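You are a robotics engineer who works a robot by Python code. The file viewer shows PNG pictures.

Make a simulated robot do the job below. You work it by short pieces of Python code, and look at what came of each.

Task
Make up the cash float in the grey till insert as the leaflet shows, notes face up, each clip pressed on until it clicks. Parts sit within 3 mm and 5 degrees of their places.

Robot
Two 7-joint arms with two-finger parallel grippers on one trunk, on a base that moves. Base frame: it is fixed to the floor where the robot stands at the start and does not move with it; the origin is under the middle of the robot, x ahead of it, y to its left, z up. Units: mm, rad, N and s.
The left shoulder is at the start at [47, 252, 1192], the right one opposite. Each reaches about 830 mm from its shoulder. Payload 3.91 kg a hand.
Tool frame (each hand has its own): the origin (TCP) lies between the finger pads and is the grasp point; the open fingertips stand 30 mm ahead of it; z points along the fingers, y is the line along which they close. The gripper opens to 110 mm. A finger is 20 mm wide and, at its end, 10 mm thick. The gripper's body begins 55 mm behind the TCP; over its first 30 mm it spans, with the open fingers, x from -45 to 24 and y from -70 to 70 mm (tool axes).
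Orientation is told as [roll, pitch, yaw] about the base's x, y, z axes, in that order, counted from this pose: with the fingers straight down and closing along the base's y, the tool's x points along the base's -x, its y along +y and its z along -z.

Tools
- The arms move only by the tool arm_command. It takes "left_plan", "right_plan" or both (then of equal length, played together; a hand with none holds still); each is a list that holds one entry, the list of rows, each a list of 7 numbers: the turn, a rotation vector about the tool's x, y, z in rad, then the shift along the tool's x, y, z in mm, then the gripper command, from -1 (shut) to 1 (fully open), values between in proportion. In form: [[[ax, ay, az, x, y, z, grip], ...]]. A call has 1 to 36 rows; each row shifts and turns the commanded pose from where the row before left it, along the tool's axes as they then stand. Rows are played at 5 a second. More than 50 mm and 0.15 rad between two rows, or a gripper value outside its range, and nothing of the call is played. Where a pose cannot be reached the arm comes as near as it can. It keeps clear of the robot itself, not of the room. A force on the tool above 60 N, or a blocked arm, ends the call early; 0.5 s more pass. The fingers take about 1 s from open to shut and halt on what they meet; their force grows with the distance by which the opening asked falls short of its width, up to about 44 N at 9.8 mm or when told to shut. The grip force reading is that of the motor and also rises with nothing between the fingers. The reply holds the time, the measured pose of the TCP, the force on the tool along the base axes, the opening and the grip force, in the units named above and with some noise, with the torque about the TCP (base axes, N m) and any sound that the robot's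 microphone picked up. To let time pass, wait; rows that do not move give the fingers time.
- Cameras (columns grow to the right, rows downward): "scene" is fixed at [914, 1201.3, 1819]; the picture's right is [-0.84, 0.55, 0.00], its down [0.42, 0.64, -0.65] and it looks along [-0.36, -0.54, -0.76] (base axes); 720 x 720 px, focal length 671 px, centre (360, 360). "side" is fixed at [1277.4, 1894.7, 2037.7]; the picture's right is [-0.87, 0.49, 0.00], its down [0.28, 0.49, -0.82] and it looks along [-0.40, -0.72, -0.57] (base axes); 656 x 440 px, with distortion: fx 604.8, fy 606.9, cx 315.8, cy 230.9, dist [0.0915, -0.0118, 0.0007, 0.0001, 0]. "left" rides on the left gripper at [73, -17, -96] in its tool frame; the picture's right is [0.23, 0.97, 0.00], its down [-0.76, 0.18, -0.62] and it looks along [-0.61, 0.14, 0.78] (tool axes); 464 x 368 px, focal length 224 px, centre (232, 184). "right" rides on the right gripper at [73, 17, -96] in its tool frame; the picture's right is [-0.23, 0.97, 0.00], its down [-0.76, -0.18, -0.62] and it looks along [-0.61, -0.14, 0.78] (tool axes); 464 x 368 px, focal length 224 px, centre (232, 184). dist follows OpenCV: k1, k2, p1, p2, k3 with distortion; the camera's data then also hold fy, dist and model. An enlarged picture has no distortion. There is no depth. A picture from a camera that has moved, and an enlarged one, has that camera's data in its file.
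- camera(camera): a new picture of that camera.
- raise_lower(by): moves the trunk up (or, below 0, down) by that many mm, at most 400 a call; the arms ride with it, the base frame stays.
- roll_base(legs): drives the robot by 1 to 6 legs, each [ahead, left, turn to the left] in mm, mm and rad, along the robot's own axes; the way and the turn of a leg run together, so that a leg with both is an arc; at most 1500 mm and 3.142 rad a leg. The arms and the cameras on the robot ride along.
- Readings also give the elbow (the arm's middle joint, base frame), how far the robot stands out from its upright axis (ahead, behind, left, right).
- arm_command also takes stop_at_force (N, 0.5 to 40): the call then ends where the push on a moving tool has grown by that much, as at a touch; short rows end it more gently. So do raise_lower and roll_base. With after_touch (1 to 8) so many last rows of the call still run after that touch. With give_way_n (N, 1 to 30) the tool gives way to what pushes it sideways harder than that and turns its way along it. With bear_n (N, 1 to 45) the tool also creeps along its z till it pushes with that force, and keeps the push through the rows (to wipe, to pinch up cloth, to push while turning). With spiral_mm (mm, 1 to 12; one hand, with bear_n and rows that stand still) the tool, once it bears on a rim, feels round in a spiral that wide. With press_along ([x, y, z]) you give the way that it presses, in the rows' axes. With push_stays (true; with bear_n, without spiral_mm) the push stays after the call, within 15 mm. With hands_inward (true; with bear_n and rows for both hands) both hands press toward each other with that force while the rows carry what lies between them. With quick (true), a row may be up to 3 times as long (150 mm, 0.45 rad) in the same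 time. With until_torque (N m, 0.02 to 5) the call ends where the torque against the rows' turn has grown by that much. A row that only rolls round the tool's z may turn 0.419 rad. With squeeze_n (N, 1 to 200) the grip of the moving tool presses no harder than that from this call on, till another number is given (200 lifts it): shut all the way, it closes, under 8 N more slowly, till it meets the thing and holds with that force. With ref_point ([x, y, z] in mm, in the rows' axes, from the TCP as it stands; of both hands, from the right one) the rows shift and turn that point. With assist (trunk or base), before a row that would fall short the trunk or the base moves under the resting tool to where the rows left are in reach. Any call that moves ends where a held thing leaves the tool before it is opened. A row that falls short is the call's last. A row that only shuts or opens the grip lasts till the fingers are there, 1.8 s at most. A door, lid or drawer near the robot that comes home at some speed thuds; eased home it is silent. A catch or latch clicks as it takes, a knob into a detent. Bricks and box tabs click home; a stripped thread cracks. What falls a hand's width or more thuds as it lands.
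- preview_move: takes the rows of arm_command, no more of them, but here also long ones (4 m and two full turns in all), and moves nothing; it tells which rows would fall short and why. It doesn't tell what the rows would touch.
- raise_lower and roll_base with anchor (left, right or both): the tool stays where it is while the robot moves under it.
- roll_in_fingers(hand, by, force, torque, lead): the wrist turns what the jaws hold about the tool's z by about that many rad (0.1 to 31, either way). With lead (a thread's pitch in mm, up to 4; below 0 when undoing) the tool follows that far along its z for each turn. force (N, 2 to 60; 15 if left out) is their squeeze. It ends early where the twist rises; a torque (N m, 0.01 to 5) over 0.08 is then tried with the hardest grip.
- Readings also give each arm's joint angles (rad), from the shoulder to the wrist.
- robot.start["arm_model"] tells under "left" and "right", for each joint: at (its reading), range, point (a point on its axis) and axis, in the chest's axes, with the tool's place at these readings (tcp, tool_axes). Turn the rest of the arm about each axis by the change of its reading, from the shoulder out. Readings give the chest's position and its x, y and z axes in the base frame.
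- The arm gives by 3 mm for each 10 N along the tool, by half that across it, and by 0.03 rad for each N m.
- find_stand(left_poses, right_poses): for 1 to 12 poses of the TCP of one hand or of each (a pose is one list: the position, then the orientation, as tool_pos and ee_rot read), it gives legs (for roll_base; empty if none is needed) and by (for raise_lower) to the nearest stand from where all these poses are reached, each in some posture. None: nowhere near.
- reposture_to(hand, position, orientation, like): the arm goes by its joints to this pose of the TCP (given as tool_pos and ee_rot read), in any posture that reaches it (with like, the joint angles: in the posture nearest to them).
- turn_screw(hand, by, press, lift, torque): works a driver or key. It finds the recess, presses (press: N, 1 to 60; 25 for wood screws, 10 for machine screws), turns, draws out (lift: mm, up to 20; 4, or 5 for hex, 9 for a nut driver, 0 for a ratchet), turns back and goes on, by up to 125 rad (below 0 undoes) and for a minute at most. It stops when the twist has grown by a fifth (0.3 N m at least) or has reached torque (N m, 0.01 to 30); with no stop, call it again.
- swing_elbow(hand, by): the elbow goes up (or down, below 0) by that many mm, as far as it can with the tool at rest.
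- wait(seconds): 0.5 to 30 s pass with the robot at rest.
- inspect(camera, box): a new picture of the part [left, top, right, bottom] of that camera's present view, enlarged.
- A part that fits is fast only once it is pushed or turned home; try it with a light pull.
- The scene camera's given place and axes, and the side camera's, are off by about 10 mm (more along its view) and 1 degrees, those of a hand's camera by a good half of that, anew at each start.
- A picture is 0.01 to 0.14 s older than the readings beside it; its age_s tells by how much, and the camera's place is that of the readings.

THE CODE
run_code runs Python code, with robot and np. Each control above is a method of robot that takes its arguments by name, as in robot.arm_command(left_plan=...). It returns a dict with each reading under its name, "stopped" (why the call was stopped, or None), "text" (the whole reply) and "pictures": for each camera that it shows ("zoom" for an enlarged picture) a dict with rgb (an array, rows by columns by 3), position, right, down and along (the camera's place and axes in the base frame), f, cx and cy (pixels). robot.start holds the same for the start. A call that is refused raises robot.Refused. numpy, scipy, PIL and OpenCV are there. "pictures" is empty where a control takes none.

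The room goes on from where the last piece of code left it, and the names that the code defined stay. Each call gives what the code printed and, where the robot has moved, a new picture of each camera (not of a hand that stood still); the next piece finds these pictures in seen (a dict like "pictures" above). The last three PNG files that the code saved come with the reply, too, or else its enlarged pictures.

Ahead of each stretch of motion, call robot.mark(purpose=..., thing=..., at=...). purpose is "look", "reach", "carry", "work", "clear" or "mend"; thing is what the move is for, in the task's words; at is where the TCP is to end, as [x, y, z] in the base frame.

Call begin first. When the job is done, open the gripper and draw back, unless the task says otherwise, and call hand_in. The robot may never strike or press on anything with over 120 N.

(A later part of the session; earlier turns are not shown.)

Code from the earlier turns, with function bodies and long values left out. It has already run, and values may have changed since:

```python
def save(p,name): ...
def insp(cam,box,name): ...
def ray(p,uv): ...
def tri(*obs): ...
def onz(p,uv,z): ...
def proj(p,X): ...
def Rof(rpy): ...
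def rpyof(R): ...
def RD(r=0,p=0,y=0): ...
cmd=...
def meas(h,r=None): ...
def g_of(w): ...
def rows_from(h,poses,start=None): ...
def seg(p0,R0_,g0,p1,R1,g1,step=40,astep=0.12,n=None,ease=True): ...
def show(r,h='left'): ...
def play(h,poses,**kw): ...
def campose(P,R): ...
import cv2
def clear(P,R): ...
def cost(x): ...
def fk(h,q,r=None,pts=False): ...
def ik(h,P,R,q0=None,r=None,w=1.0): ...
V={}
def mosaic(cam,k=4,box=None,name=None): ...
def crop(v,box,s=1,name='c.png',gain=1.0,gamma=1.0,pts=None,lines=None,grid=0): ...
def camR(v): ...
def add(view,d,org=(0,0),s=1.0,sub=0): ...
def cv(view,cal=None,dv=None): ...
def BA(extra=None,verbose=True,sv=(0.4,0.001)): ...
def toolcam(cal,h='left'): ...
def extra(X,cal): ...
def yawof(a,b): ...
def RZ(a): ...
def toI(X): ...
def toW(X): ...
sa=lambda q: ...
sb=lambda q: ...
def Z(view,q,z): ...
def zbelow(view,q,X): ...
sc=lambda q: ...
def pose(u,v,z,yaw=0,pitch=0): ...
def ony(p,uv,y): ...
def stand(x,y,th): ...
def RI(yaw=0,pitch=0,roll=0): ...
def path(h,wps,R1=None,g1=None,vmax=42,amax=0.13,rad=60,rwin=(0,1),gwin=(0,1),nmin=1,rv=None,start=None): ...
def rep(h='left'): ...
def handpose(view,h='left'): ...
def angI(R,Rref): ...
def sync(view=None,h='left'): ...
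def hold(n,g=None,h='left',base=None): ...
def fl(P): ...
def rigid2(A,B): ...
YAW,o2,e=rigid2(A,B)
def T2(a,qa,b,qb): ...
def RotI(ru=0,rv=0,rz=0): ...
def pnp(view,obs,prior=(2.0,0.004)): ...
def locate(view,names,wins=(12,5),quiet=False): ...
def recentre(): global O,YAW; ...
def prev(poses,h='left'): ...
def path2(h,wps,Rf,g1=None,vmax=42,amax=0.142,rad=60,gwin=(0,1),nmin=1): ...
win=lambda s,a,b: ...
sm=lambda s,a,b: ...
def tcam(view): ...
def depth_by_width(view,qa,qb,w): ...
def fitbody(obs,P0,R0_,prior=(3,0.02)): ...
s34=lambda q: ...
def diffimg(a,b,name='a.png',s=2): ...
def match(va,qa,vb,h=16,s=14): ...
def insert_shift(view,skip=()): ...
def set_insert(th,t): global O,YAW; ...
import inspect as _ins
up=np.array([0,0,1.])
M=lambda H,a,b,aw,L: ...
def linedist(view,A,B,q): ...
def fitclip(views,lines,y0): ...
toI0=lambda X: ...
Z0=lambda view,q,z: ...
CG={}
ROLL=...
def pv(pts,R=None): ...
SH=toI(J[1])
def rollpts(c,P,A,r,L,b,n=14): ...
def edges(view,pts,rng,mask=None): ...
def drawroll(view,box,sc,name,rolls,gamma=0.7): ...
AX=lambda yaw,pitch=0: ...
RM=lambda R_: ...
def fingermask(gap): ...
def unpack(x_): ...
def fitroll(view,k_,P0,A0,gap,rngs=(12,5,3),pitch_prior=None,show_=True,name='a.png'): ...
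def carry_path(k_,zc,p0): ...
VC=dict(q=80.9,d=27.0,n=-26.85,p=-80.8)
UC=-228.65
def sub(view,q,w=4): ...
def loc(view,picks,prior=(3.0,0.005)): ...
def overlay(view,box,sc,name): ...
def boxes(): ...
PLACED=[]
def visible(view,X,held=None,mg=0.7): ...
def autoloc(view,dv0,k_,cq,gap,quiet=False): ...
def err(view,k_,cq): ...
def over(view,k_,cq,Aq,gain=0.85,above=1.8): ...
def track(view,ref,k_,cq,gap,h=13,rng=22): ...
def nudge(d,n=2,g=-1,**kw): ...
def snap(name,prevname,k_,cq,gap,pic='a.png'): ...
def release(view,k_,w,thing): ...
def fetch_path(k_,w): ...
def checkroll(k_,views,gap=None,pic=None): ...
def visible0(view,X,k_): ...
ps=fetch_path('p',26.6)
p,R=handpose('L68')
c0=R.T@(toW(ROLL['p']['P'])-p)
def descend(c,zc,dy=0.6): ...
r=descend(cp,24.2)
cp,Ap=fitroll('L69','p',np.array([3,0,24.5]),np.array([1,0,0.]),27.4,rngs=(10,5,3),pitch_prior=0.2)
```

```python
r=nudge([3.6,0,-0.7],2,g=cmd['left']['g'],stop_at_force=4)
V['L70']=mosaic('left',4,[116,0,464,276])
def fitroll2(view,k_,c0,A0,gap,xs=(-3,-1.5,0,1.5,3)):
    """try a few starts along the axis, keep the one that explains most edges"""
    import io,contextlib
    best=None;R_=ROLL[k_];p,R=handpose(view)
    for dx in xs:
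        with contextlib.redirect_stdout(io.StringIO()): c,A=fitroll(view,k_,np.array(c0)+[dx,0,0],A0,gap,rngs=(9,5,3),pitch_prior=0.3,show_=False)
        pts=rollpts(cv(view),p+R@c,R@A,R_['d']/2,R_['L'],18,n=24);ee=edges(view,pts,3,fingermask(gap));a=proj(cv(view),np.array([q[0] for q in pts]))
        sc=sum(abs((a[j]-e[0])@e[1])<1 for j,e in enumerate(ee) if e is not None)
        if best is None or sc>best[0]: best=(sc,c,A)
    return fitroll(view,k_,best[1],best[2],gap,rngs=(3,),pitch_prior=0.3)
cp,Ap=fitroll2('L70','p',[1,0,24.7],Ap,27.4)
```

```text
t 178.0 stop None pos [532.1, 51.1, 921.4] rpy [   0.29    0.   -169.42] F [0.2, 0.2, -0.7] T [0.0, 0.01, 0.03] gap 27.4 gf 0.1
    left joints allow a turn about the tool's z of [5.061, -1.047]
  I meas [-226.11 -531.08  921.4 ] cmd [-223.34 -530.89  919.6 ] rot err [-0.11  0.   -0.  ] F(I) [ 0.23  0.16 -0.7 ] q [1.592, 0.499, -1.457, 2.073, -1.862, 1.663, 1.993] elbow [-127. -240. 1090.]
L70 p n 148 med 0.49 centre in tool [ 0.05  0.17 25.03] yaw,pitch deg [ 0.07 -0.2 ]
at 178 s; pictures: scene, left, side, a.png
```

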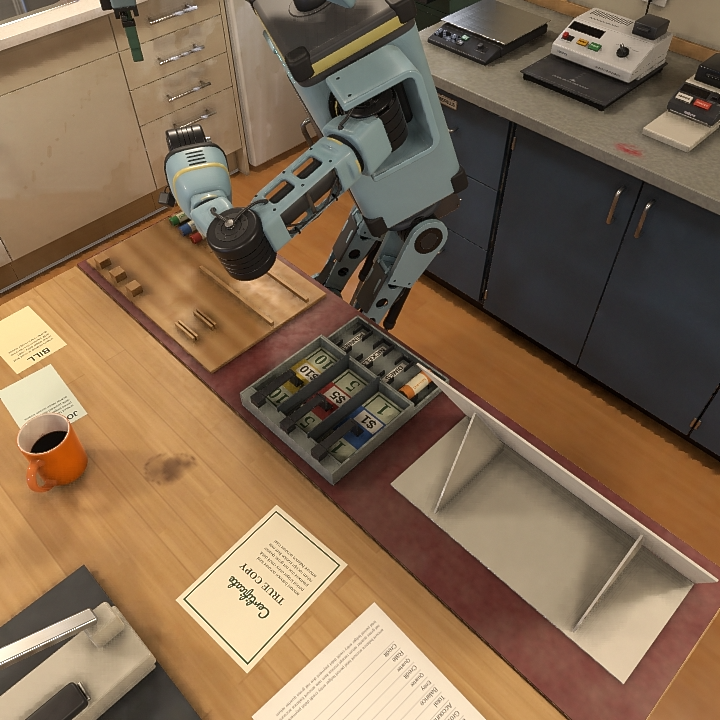

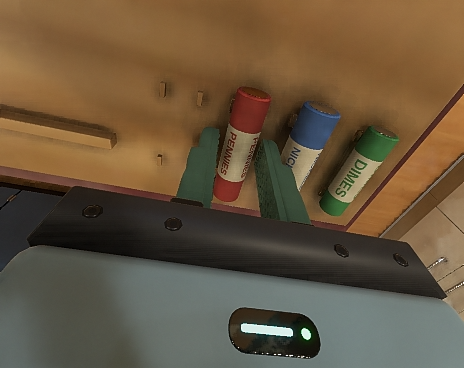

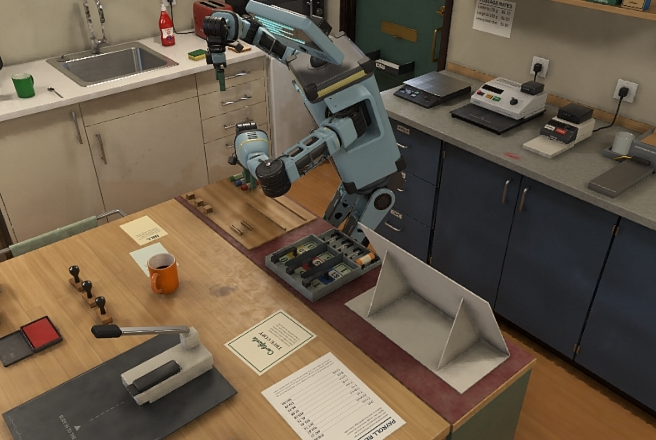

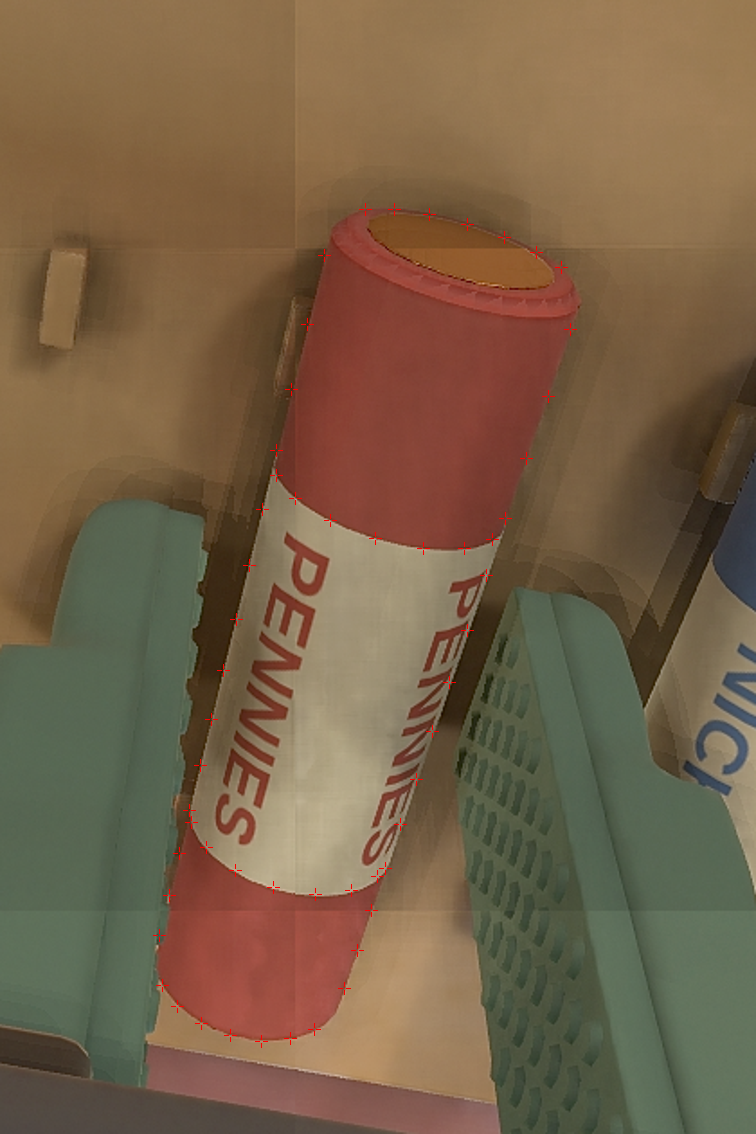

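```python
r=play('left',hold(4,-1));rep()
assert 17.5<r['left_finger_gap']<20.5
sync(None);s0=toI(cmd['left']['p']);hz=CG['p']['z']+9+10+25
wps=[[s0[0],s0[1],995],[-158,-320,1002],[-162,-160,1000],[UC+1,VC['p']-1,982],[UC,VC['p']-1,hz]]
ps=path('left',[toW(w) for w in wps],RI(180),-1,vmax=41,rad=[50,80,60,25],rwin=(0.2,0.8))
print([round(np.linalg.norm((toI(P)+[0,0,190]-SH))) for P,_,_ in ps]);print([toI(P).round(0).tolist() for P,_,_ in ps[-6:]])
t_=prev(ps)
assert 'every row' in t_
robot.mark(purpose='carry',thing='roll of pennies',at=fl(toW([UC,VC['p'],917.2])))
r=play('left',ps);rep();print(r.get('heard'))
mosaic('left',4,[0,0,348,276],'L71w');V['L71']=mosaic('left',4,[116,0,464,276]);mosaic('scene',6,[290,280,410,400],'S71')
```

```text
t 179.2 stop None pos [532.1, 51.2, 921.4] rpy [   0.29    0.   -169.42] F [-0.9, -0.3, 0.7] T [0.02, 0.0, 0.02] gap 18.8 gf 43.6
    left joints allow a turn about the tool's z of [5.061, -1.047]
  I meas [-226.09 -530.98  921.4 ] cmd [-223.34 -530.89  919.6 ] rot err [-0.11  0.   -0.  ] F(I) [-0.94 -0.13  0.7 ] q [1.592, 0.499, -1.457, 2.073, -1.862, 1.663, 1.993] elbow [-127. -240. 1090.]
[376, 371, 355, 335, 319, 307, 298, 291, 286, 283, 283, 279, 270, 264, 267, 269]
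[[-164.0, -187.0, 1000.0], [-177.0, -148.0, 996.0], [-200.0, -115.0, 990.0], [-224.0, -86.0, 976.0], [-228.0, -82.0, 950.0], [-229.0, -82.0, 937.0]]
16 every row is in reach
t 182.9 stop None pos [447.9, 492.2, 934.7] rpy [  -0.29   -0.06 -169.6 ] F [0.4, 1.1, -0.6] T [-0.01, -0.01, 0.0] gap 18.8 gf 44.2
    left joints allow a turn about the tool's z of [3.84, -2.269]
  I meas [-226.41  -82.02  934.7 ] cmd [-228.65  -81.8   936.6 ] rot err [ 0.29  0.06 -0.36] F(I) [ 0.6   1.01 -0.6 ] q [1.548, 2.152, -1.607, 2.459, -1.73, 1.178, 0.785] elbow [-447.   99. 1244.]
None
at 183 s; pictures: scene, left, side, L71w.png, S71.png
```

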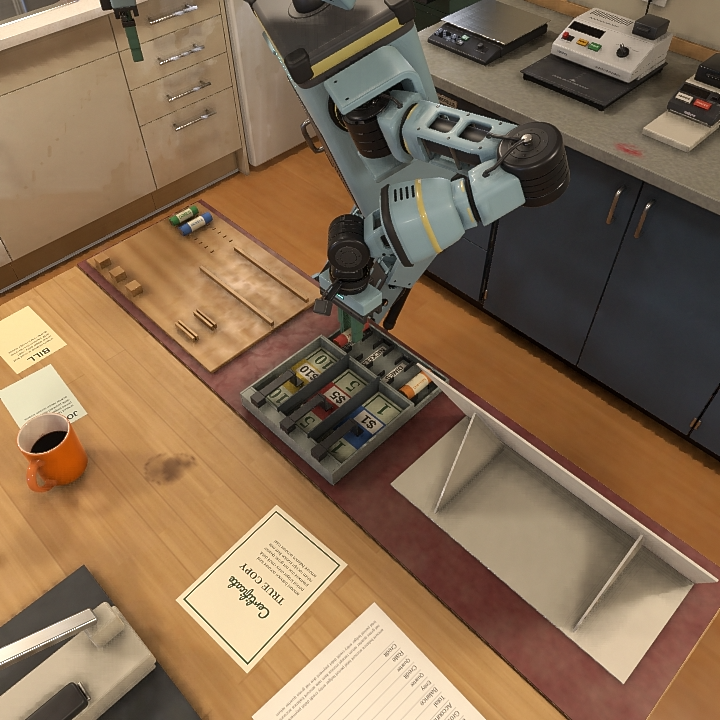

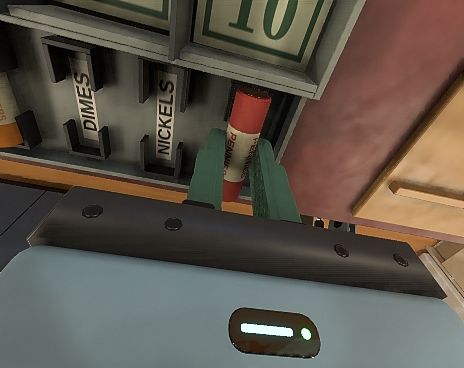

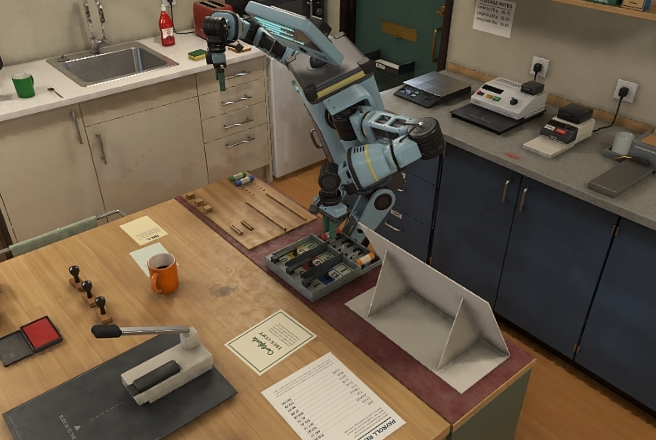

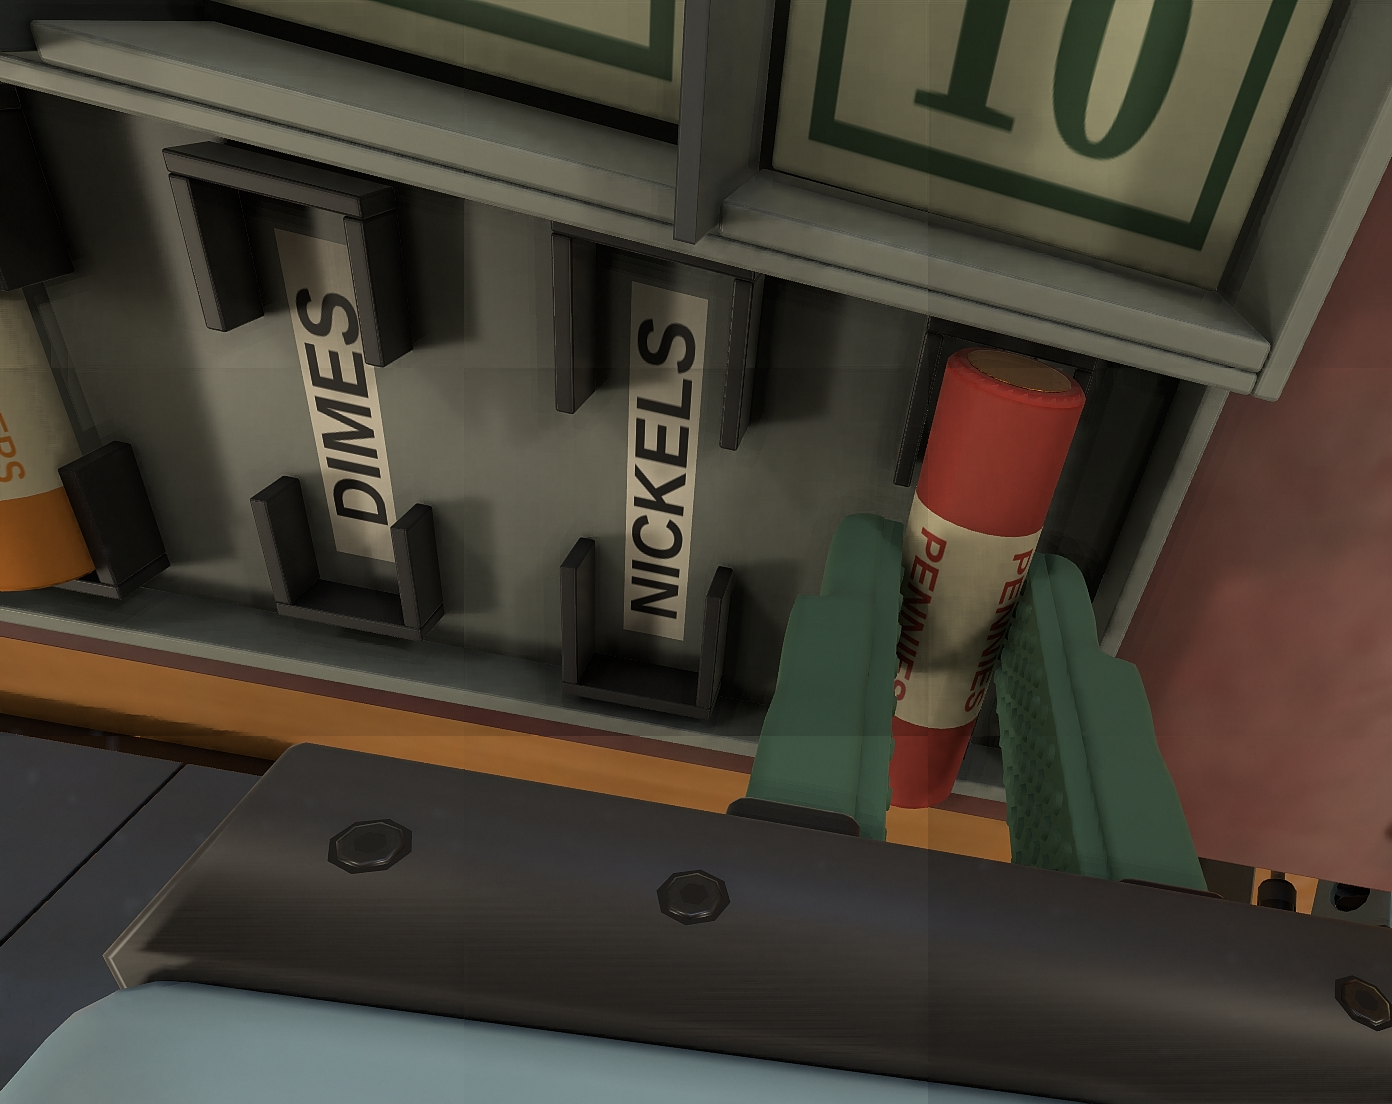

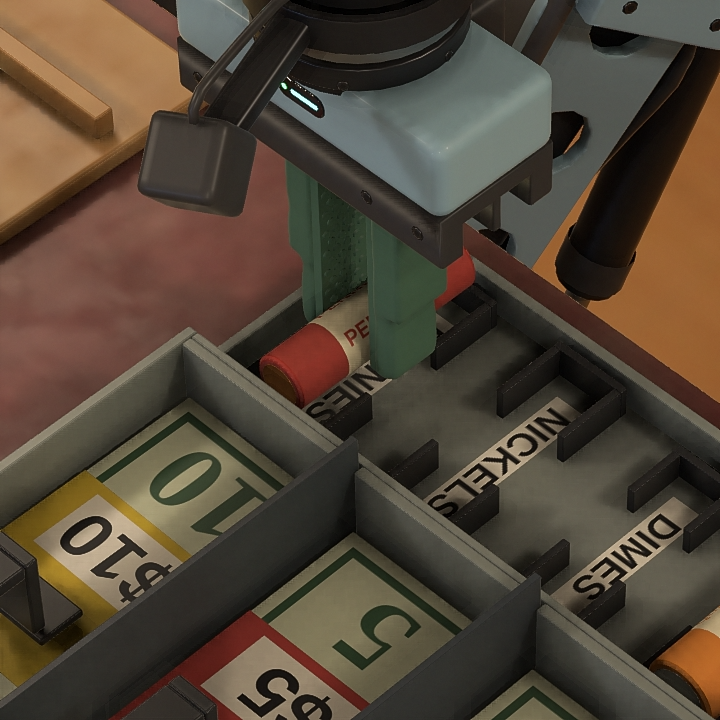

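```python
def fingermask(gap,view='L61'):
    c=tcam(view);polys=[];ox=V[view]['cx']-V['L61']['cx']
    for sg in (1,-1):
        P_=np.array([[xx,sg*(gap/2+yy),zz] for xx in (-11,11) for yy,zz in ((-1,32),(11,32),(17,12),(22,-50),(-1,-50))],float)
        polys.append(cv2.convexHull(np.float32(proj(c,P_))))
    return lambda q:any(cv2.pointPolygonTest(h_,(float(q[0]),float(q[1])),True)>-5 for h_ in polys) or q[1]>765+0.168*(q[0]-ox)
for fn in (track,fitroll,fitroll2):
    exec(_ins.getsource(fn).replace('fingermask(gap)','fingermask(gap,view)').replace('[300,230,720,860]',"[int(V[view]['cx']-V['L61']['cx'])+x for x in (300,)]+[230]+[int(V[view]['cx']-V['L61']['cx'])+720,860]"),globals())
exec(_ins.getsource(checkroll).replace('fingermask(gap)','fingermask(gap,vw)'),globals())
p,R=loc('L71w',dict(nfl=(632,281),nfr=(707,298),nnl=(623.5,630),nnr=(683,641),dfl=(275,228),dnl=(337.5,551)))
cp,Ap=fitroll('L71w','p',cp,Ap,18.8,rngs=(7,4,3),pitch_prior=0.5,show_=False);Aq=Ap
print('roll',err('L71w','p',cp),np.degrees((RZ(YAW).T@R@Ap)[1:]))
overlay('L71w',[150,120,1350,850],1.1,'a.png')
drawroll('S71',[230,220,520,440],3.5,'b.png',[(p+R@cp,R@Ap,10,76,18)])
```

```text
L71w {'nfl': 0.2, 'nfr': 0.2, 'nnl': 0.6, 'nnr': 0.1, 'dfl': 0.2, 'dnl': 0.5} [-0.15 -1.11  0.07] [-2.61  1.26  0.05]
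hand [-225.52  -80.03  934.18] [ 0.23  0.07 -0.28]
L71w p n 101 med 0.25 centre in tool [-0.16  0.19 25.  ] yaw,pitch deg [ 0.08 -0.1 ]
roll [ 2.93  0.68 16.98] [-0.36  0.03]
at 183 s; pictures: a.png, b.png
```

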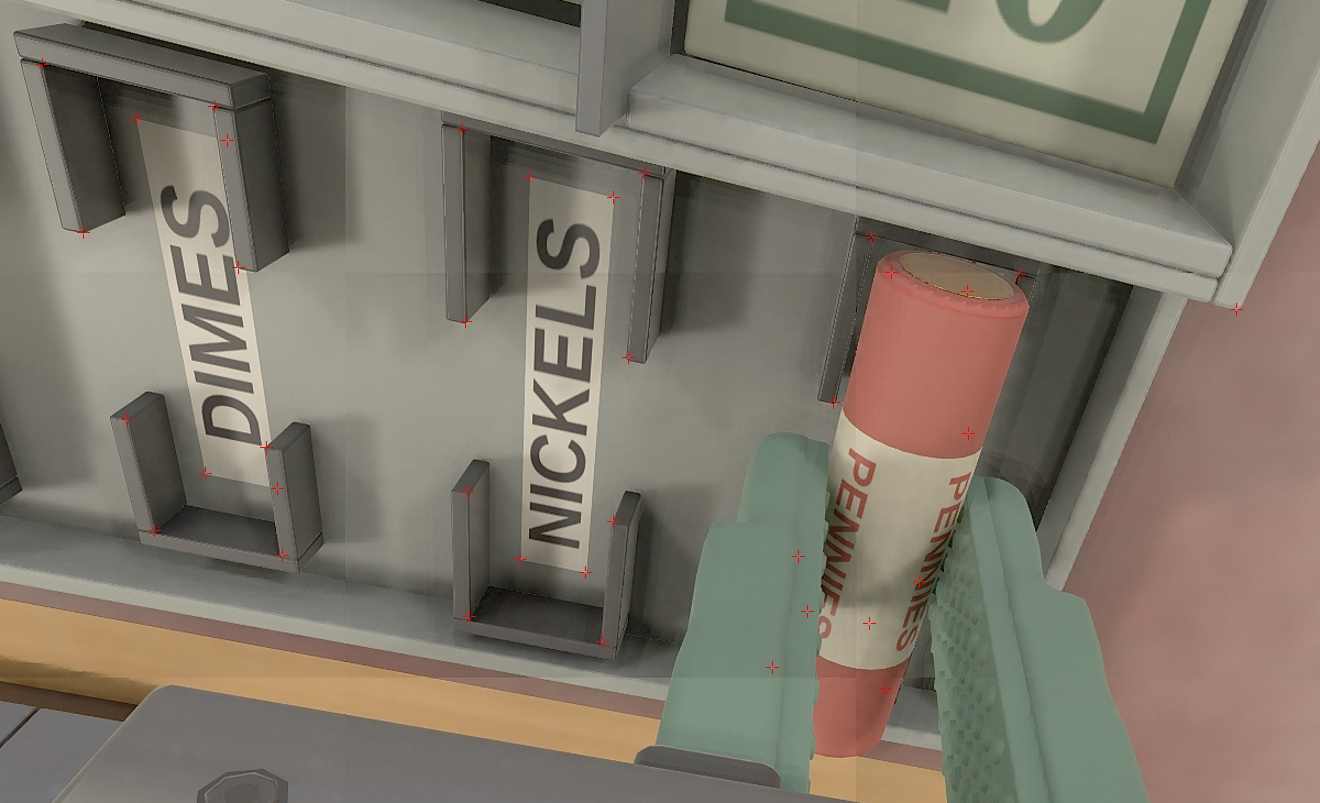

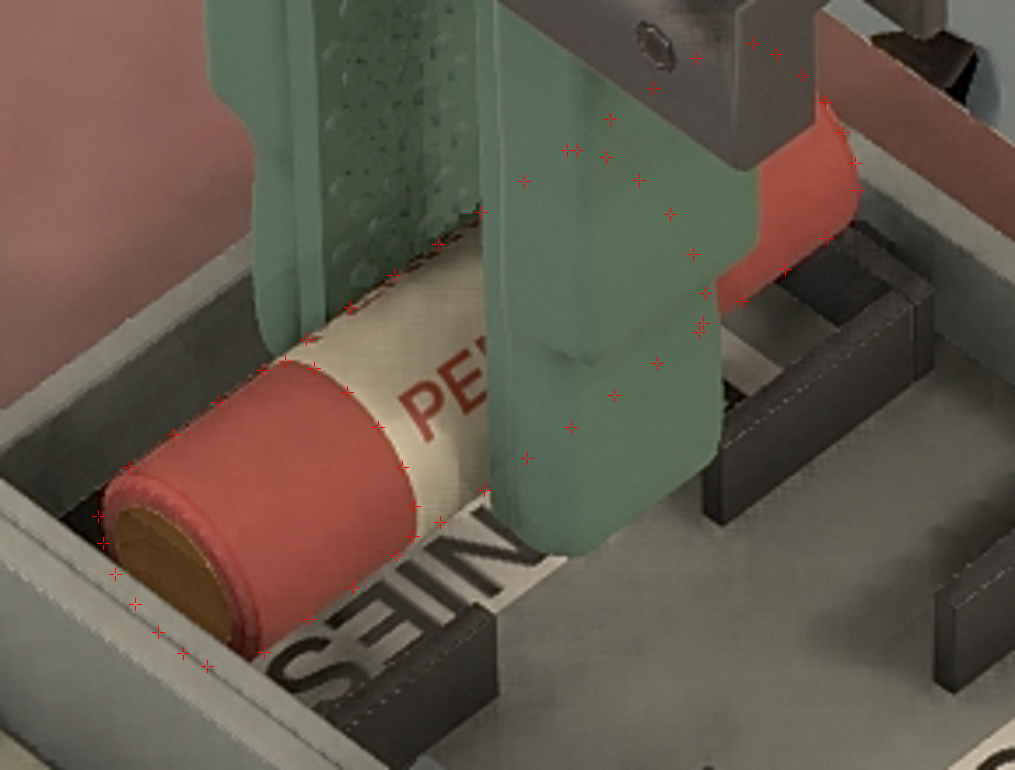

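```python
def snapw(name,prevname,k_,cq,gap,pic='a.png'):
    V[name]=mosaic('left',4,[0,0,348,276]);p,R=track(name,prevname,k_,cq,gap)
    overlay(name,[500,180,1350,850],0.9,pic);return p,R
ps=over('L71w','p',cp,Ap,gain=0.8,above=2.0)
r=play('left',ps,stop_at_force=3);rep()
p,R=snapw('L72','L71w','p',cp,18.8)
```

```text
t 183.8 stop None pos [445.5, 492.0, 931.2] rpy [  -0.29   -0.06 -169.6 ] F [-1.3, 1.0, -1.7] T [0.0, -0.03, 0.01] gap 18.8 gf 44.2
    left joints allow a turn about the tool's z of [3.84, -2.269]
  I meas [-228.81  -81.77  931.2 ] cmd [-227.87  -80.58  929.6 ] rot err [ 0.06 -0.01 -0.08] F(I) [-1.09  1.23 -1.7 ] q [1.541, 2.145, -1.621, 2.463, -1.747, 1.164, 0.799] elbow [-445.   99. 1247.]
L72 22 22 med 0.31 dv [-0.8 -1.7 -1.5 -2.6  0.9 -0.8] hand [-227.36  -81.69  930.02] [ 0.28  0.09 -0.27]
  roll [ 1.09 -0.96 12.82] axis [-0.35  0.02]
at 184 s; pictures: scene, left, side, a.png
```

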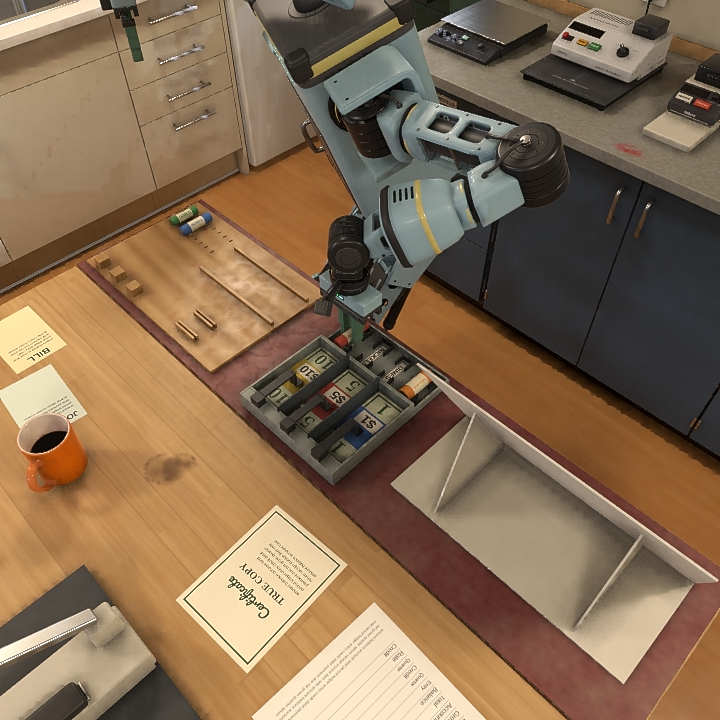

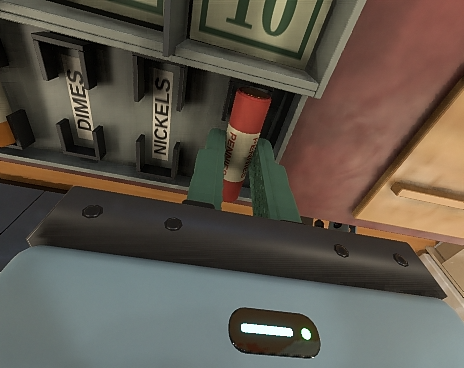

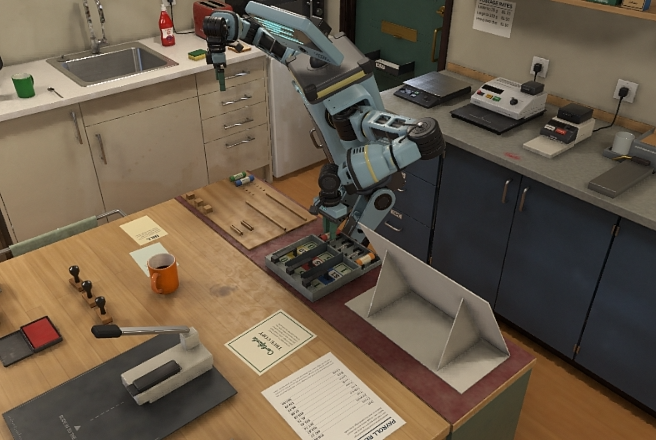

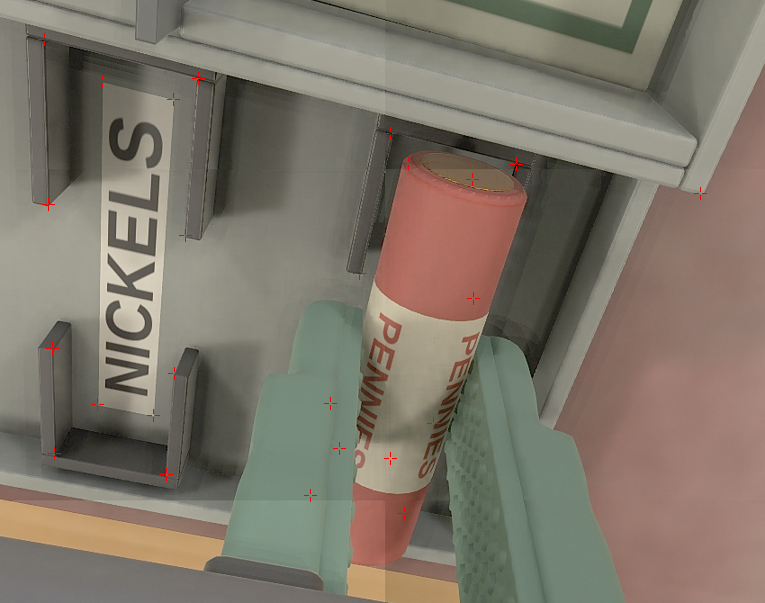

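```python
def setdown(view,k_,cq,d,extra=1.0):
    sync(view);p0=cmd['left']['p'].copy();Rr=cmd['left']['R'];d=RZ(YAW)@np.array([*d,0.]);H_=err(view,k_,cq)[2]+extra
    hs=[0.7,1.9]+list(np.linspace(1.9,H_,6)[1:])
    r=play('left',[(p0+d-h*up,Rr,-1) for h in hs],stop_at_force=3.5);rep();print(r.get('heard'));return r
r=setdown('L72','p',cp,(-1.0,0.7))
p,R=snapw('L73','L72','p',cp,18.8)
```

```text
t 185.5 stop None pos [444.8, 491.6, 917.9] rpy [  -0.29   -0.06 -169.48] F [0.2, 0.6, -1.1] T [0.04, -0.02, 0.02] gap 18.8 gf 44.3
    left joints allow a turn about the tool's z of [3.84, -2.269]
  I meas [-229.57  -82.03  917.9 ] cmd [-228.36  -80.99  916.2 ] rot err [ 0.01 -0.03  0.02] F(I) [ 0.31  0.55 -1.1 ] q [1.527, 2.128, -1.662, 2.454, -1.789, 1.127, 0.817] elbow [-438.   99. 1247.]
None
L73 21 19 med 0.26 dv [-0.1 -0.4 -1.5  0.7 -0.3 -1.6] hand [-228.51  -81.14  917.64] [ 0.35 -0.01 -0.21]
  roll [-0.02 -0.37  0.44] axis [-0.29  0.11]
at 186 s; pictures: scene, left, side, a.png
```

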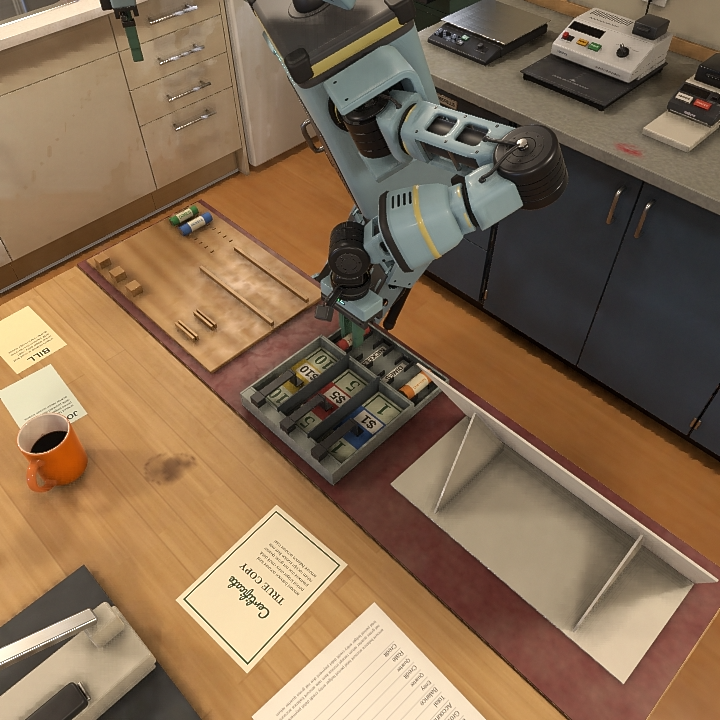

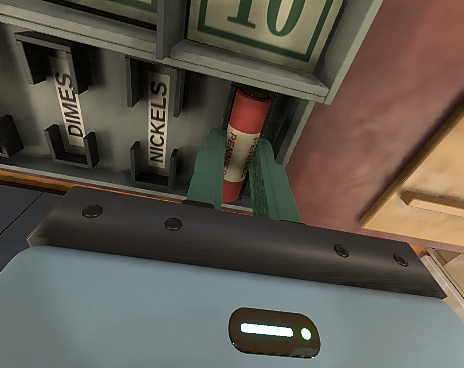

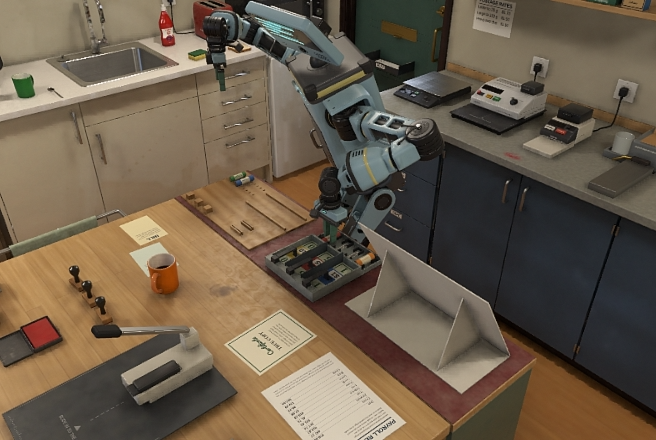

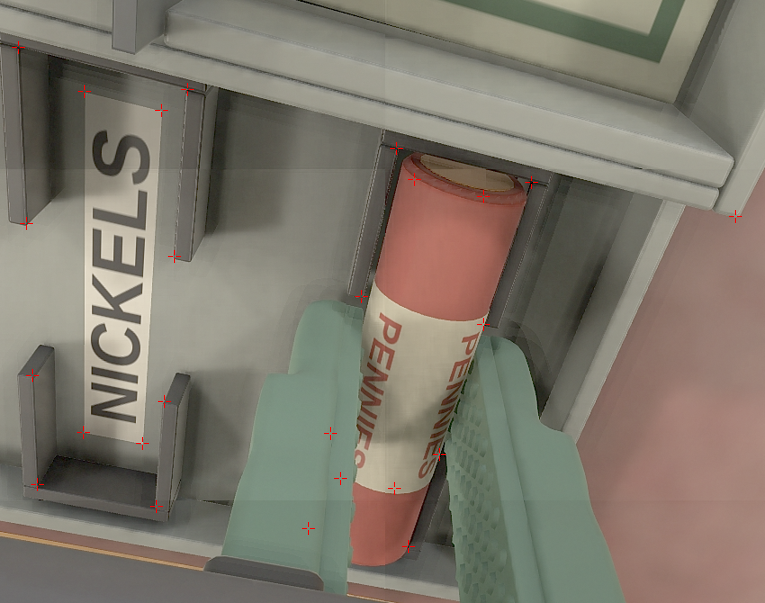

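```python
def release(view,k_,w,thing,sink=0.0):
    sync(view);p0=cmd['left']['p'].copy();Rr=cmd['left']['R'];g=g_of(w)
    ps=([(p0-sink*up,Rr,-1)] if sink else [])+[(p0-sink*up,Rr,g)]*3+[(p0+h*up+RZ(YAW)@[du,0,0],Rr,g) for h,du in ((5,0),(16,0),(33,2),(50,6))]
    assert 'every row' in prev(ps)
    robot.mark(purpose='clear',thing=thing,at=fl(ps[-1][0]))
    r=play('left',ps);rep();print(r.get('heard'));PLACED.append(k_);return r
r=release('L73','p',29,'roll of pennies',sink=0.6)
V['L74']=mosaic('left',4,[0,0,348,276]);p,R=track('L74','L71w',None,cp,29)
V['S74']=mosaic('scene',6,[290,280,410,400])
B_=checkroll('p',['L74','S74'],29)
drawroll('S74',[230,220,520,460],3,'a.png',[B_])
sync(None);s0=toI(cmd['left']['p']);P=ROLL['n']['P'];hz=P[2]+11+31+15
wps=[[-195,-105,997],[-157,-190,1000],[-157,-320,1000],[P[0]+4,P[1]+12,985],[P[0],P[1],hz]]
ps=path('left',[toW(w_) for w_ in wps],RI(179.8),g_of(29),vmax=42,rad=[25,60,80,45],rwin=(0.2,0.8))
print([round(np.linalg.norm((toI(P_)+[0,0,190]-SH))) for P_,_,_ in ps]);t_=prev(ps)
```

```text
8 every row is in reach
t 187.7 stop None pos [448.9, 491.3, 968.2] rpy [  -0.11   -0.23 -169.42] F [0.2, 0.4, 0.3] T [-0.01, 0.01, 0.03] gap 28.9 gf 0.1
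    left joints allow a turn about the tool's z of [3.665, -2.269]
  I meas [-225.6   -83.09  968.2 ] cmd [-222.51  -81.14  967.64] rot err [-0.23  0.24  0.02] F(I) [0.27 0.36 0.3 ] q [1.567, 2.19, -1.484, 2.473, -1.611, 1.269, 0.749] elbow [-458.   93. 1252.]
None
L74 22 19 med 0.37 dv [ 0.8 -2.1 -0.5 -0.6  1.2  0.6] hand [-223.33  -81.57  967.28] [ 0.02  0.24 -0.24]
p n 234 med 0.26 offset [-0.14 -0.41 -0.09] yaw,pitch [-0.16  0.23]
[268, 275, 279, 283, 285, 288, 293, 300, 309, 322, 340, 361, 385, 400, 405]
15 every row is in reach
at 188 s; pictures: scene, left, side, a.png
```

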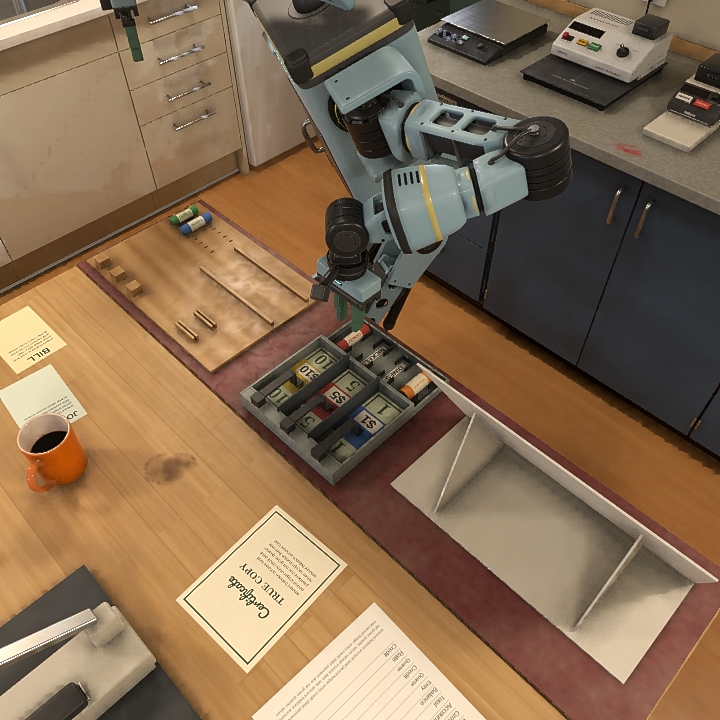

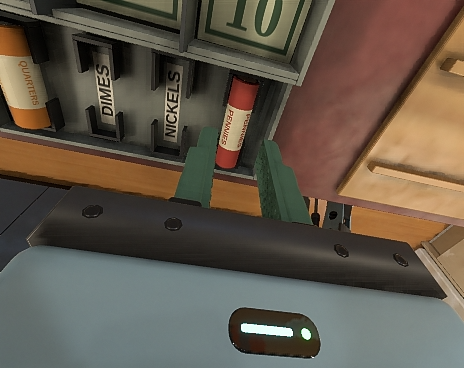

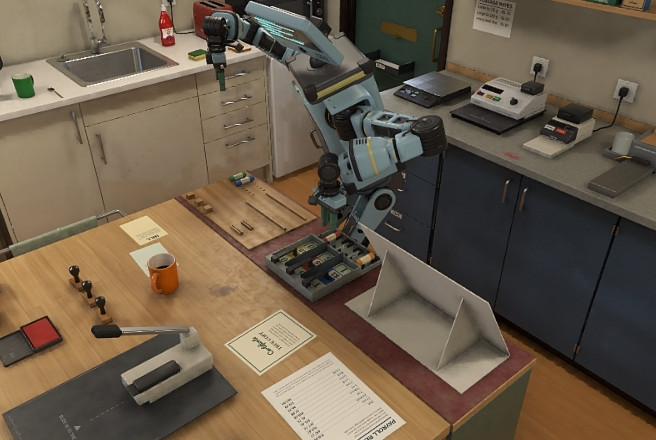

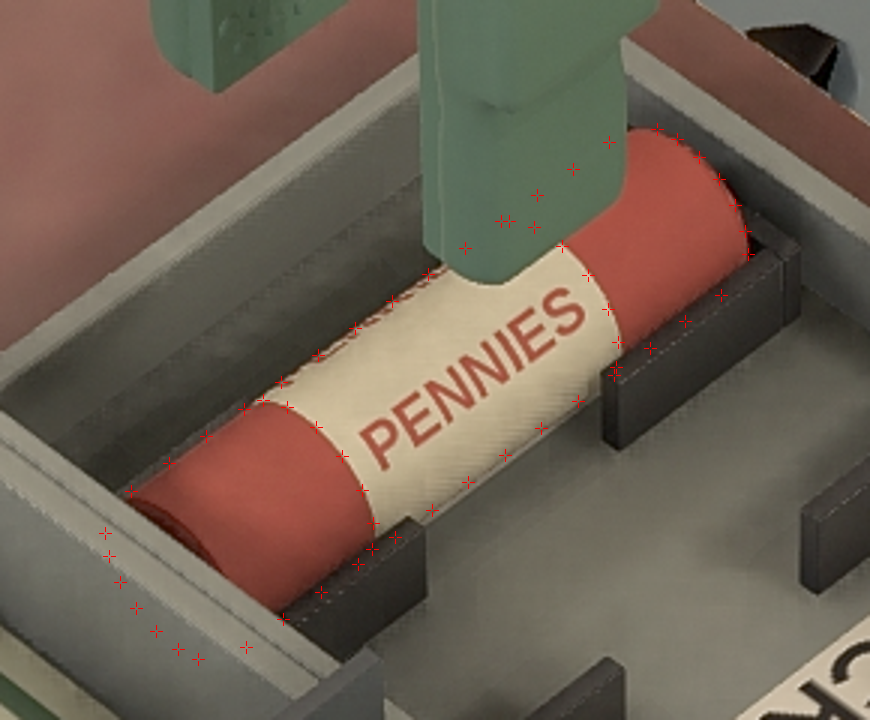

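```python
cmd['left']['p']=cmd['left']['p']+RZ(YAW)@[1.5,1,0]   # the readings lag the commanded pose a little
ps=path('left',[toW(w_) for w_ in wps],RI(179.8),g_of(29),vmax=42,rad=[25,60,80,45],rwin=(0.2,0.8));assert 'every row' in prev(ps)
robot.mark(purpose='reach',thing='roll of nickels',at=fl(toW(ROLL['n']['P']+[0,0,24])))
r=play('left',ps);rep();print(r.get('heard'))
V['L75']=mosaic('left',4,[116,0,464,276])
p,R=handpose('L75');c0=R.T@(toW(ROLL['n']['P'])-p);print(c0)
cn,An=fitroll2('L75','n',c0+[0,0.5,1],R.T@AX(-0.2),29)
```

```text
15 every row is in reach
t 191.2 stop None pos [540.6, 13.8, 954.2] rpy [   0.      0.11 -169.42] F [0.5, -0.8, -0.4] T [-0.02, -0.03, 0.0] gap 28.9 gf 0.0
    left joints allow a turn about the tool's z of [4.887, -1.047]
  I meas [-224.73 -569.31  954.2 ] cmd [-226.52 -570.37  953.67] rot err [-0.   -0.11  0.01] F(I) [ 0.34 -0.88 -0.4 ] q [1.695, 0.387, -1.454, 1.963, -1.772, 1.679, 2.0] elbow [-124. -279. 1118.]
None
[-2.38  2.51 56.32]
L75 n n 175 med 0.26 centre in tool [-3.28  1.65 56.29] yaw,pitch deg [ 0.08 -0.09]
at 191 s; pictures: scene, left, side, a.png
```

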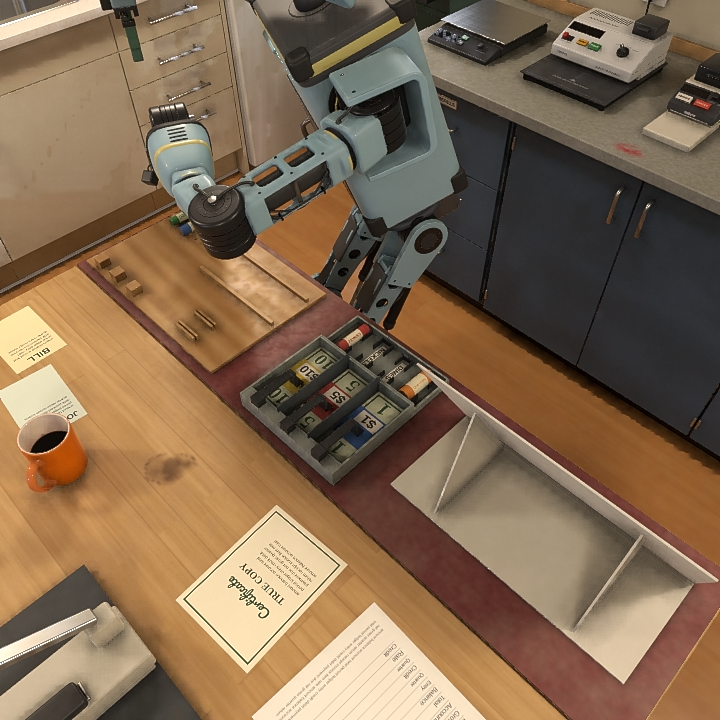

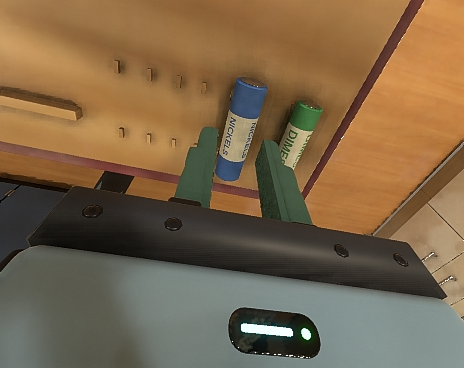

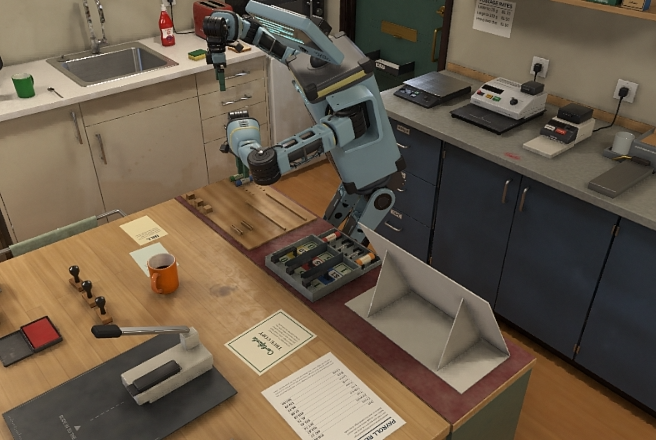

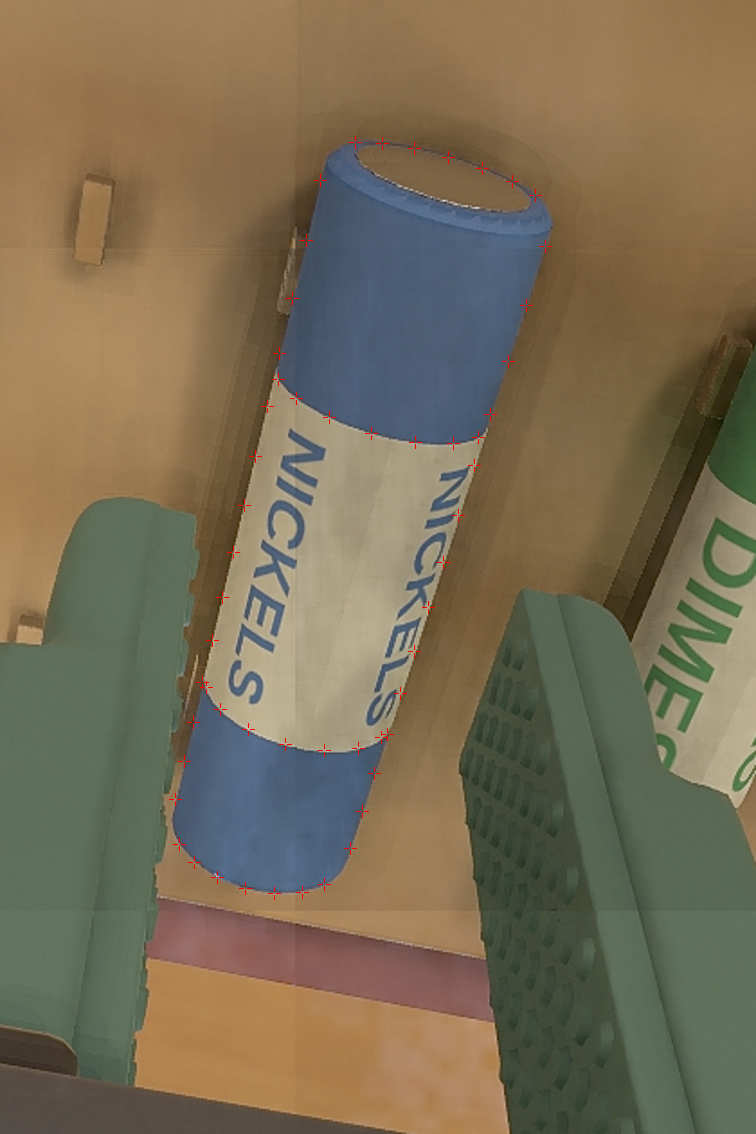

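```python
r=descend(cn+[1.6,0,0],23.0,dy=1.0)
V['L76']=mosaic('left',4,[116,0,464,276])
cn,An=fitroll2('L76','n',[0,0,24],An,29)
```

```text
t 193.0 stop None pos [538.7, 11.1, 920.7] rpy [   0.11    0.11 -169.42] F [-0.6, 1.0, -0.1] T [0.01, 0.02, -0.01] gap 28.9 gf 0.1
    left joints allow a turn about the tool's z of [5.061, -1.047]
  I meas [-227.1  -571.61  920.7 ] cmd [-226.54 -569.96  920.91] rot err [-0.11  0.   -0.  ] F(I) [-0.4   1.09 -0.1 ] q [1.642, 0.384, -1.497, 1.946, -1.841, 1.634, 1.993] elbow [-124. -279. 1096.]
L76 n n 148 med 0.47 centre in tool [-0.24  0.22 24.29] yaw,pitch deg [0.07 0.  ]
at 193 s; pictures: scene, left, side, a.png
```

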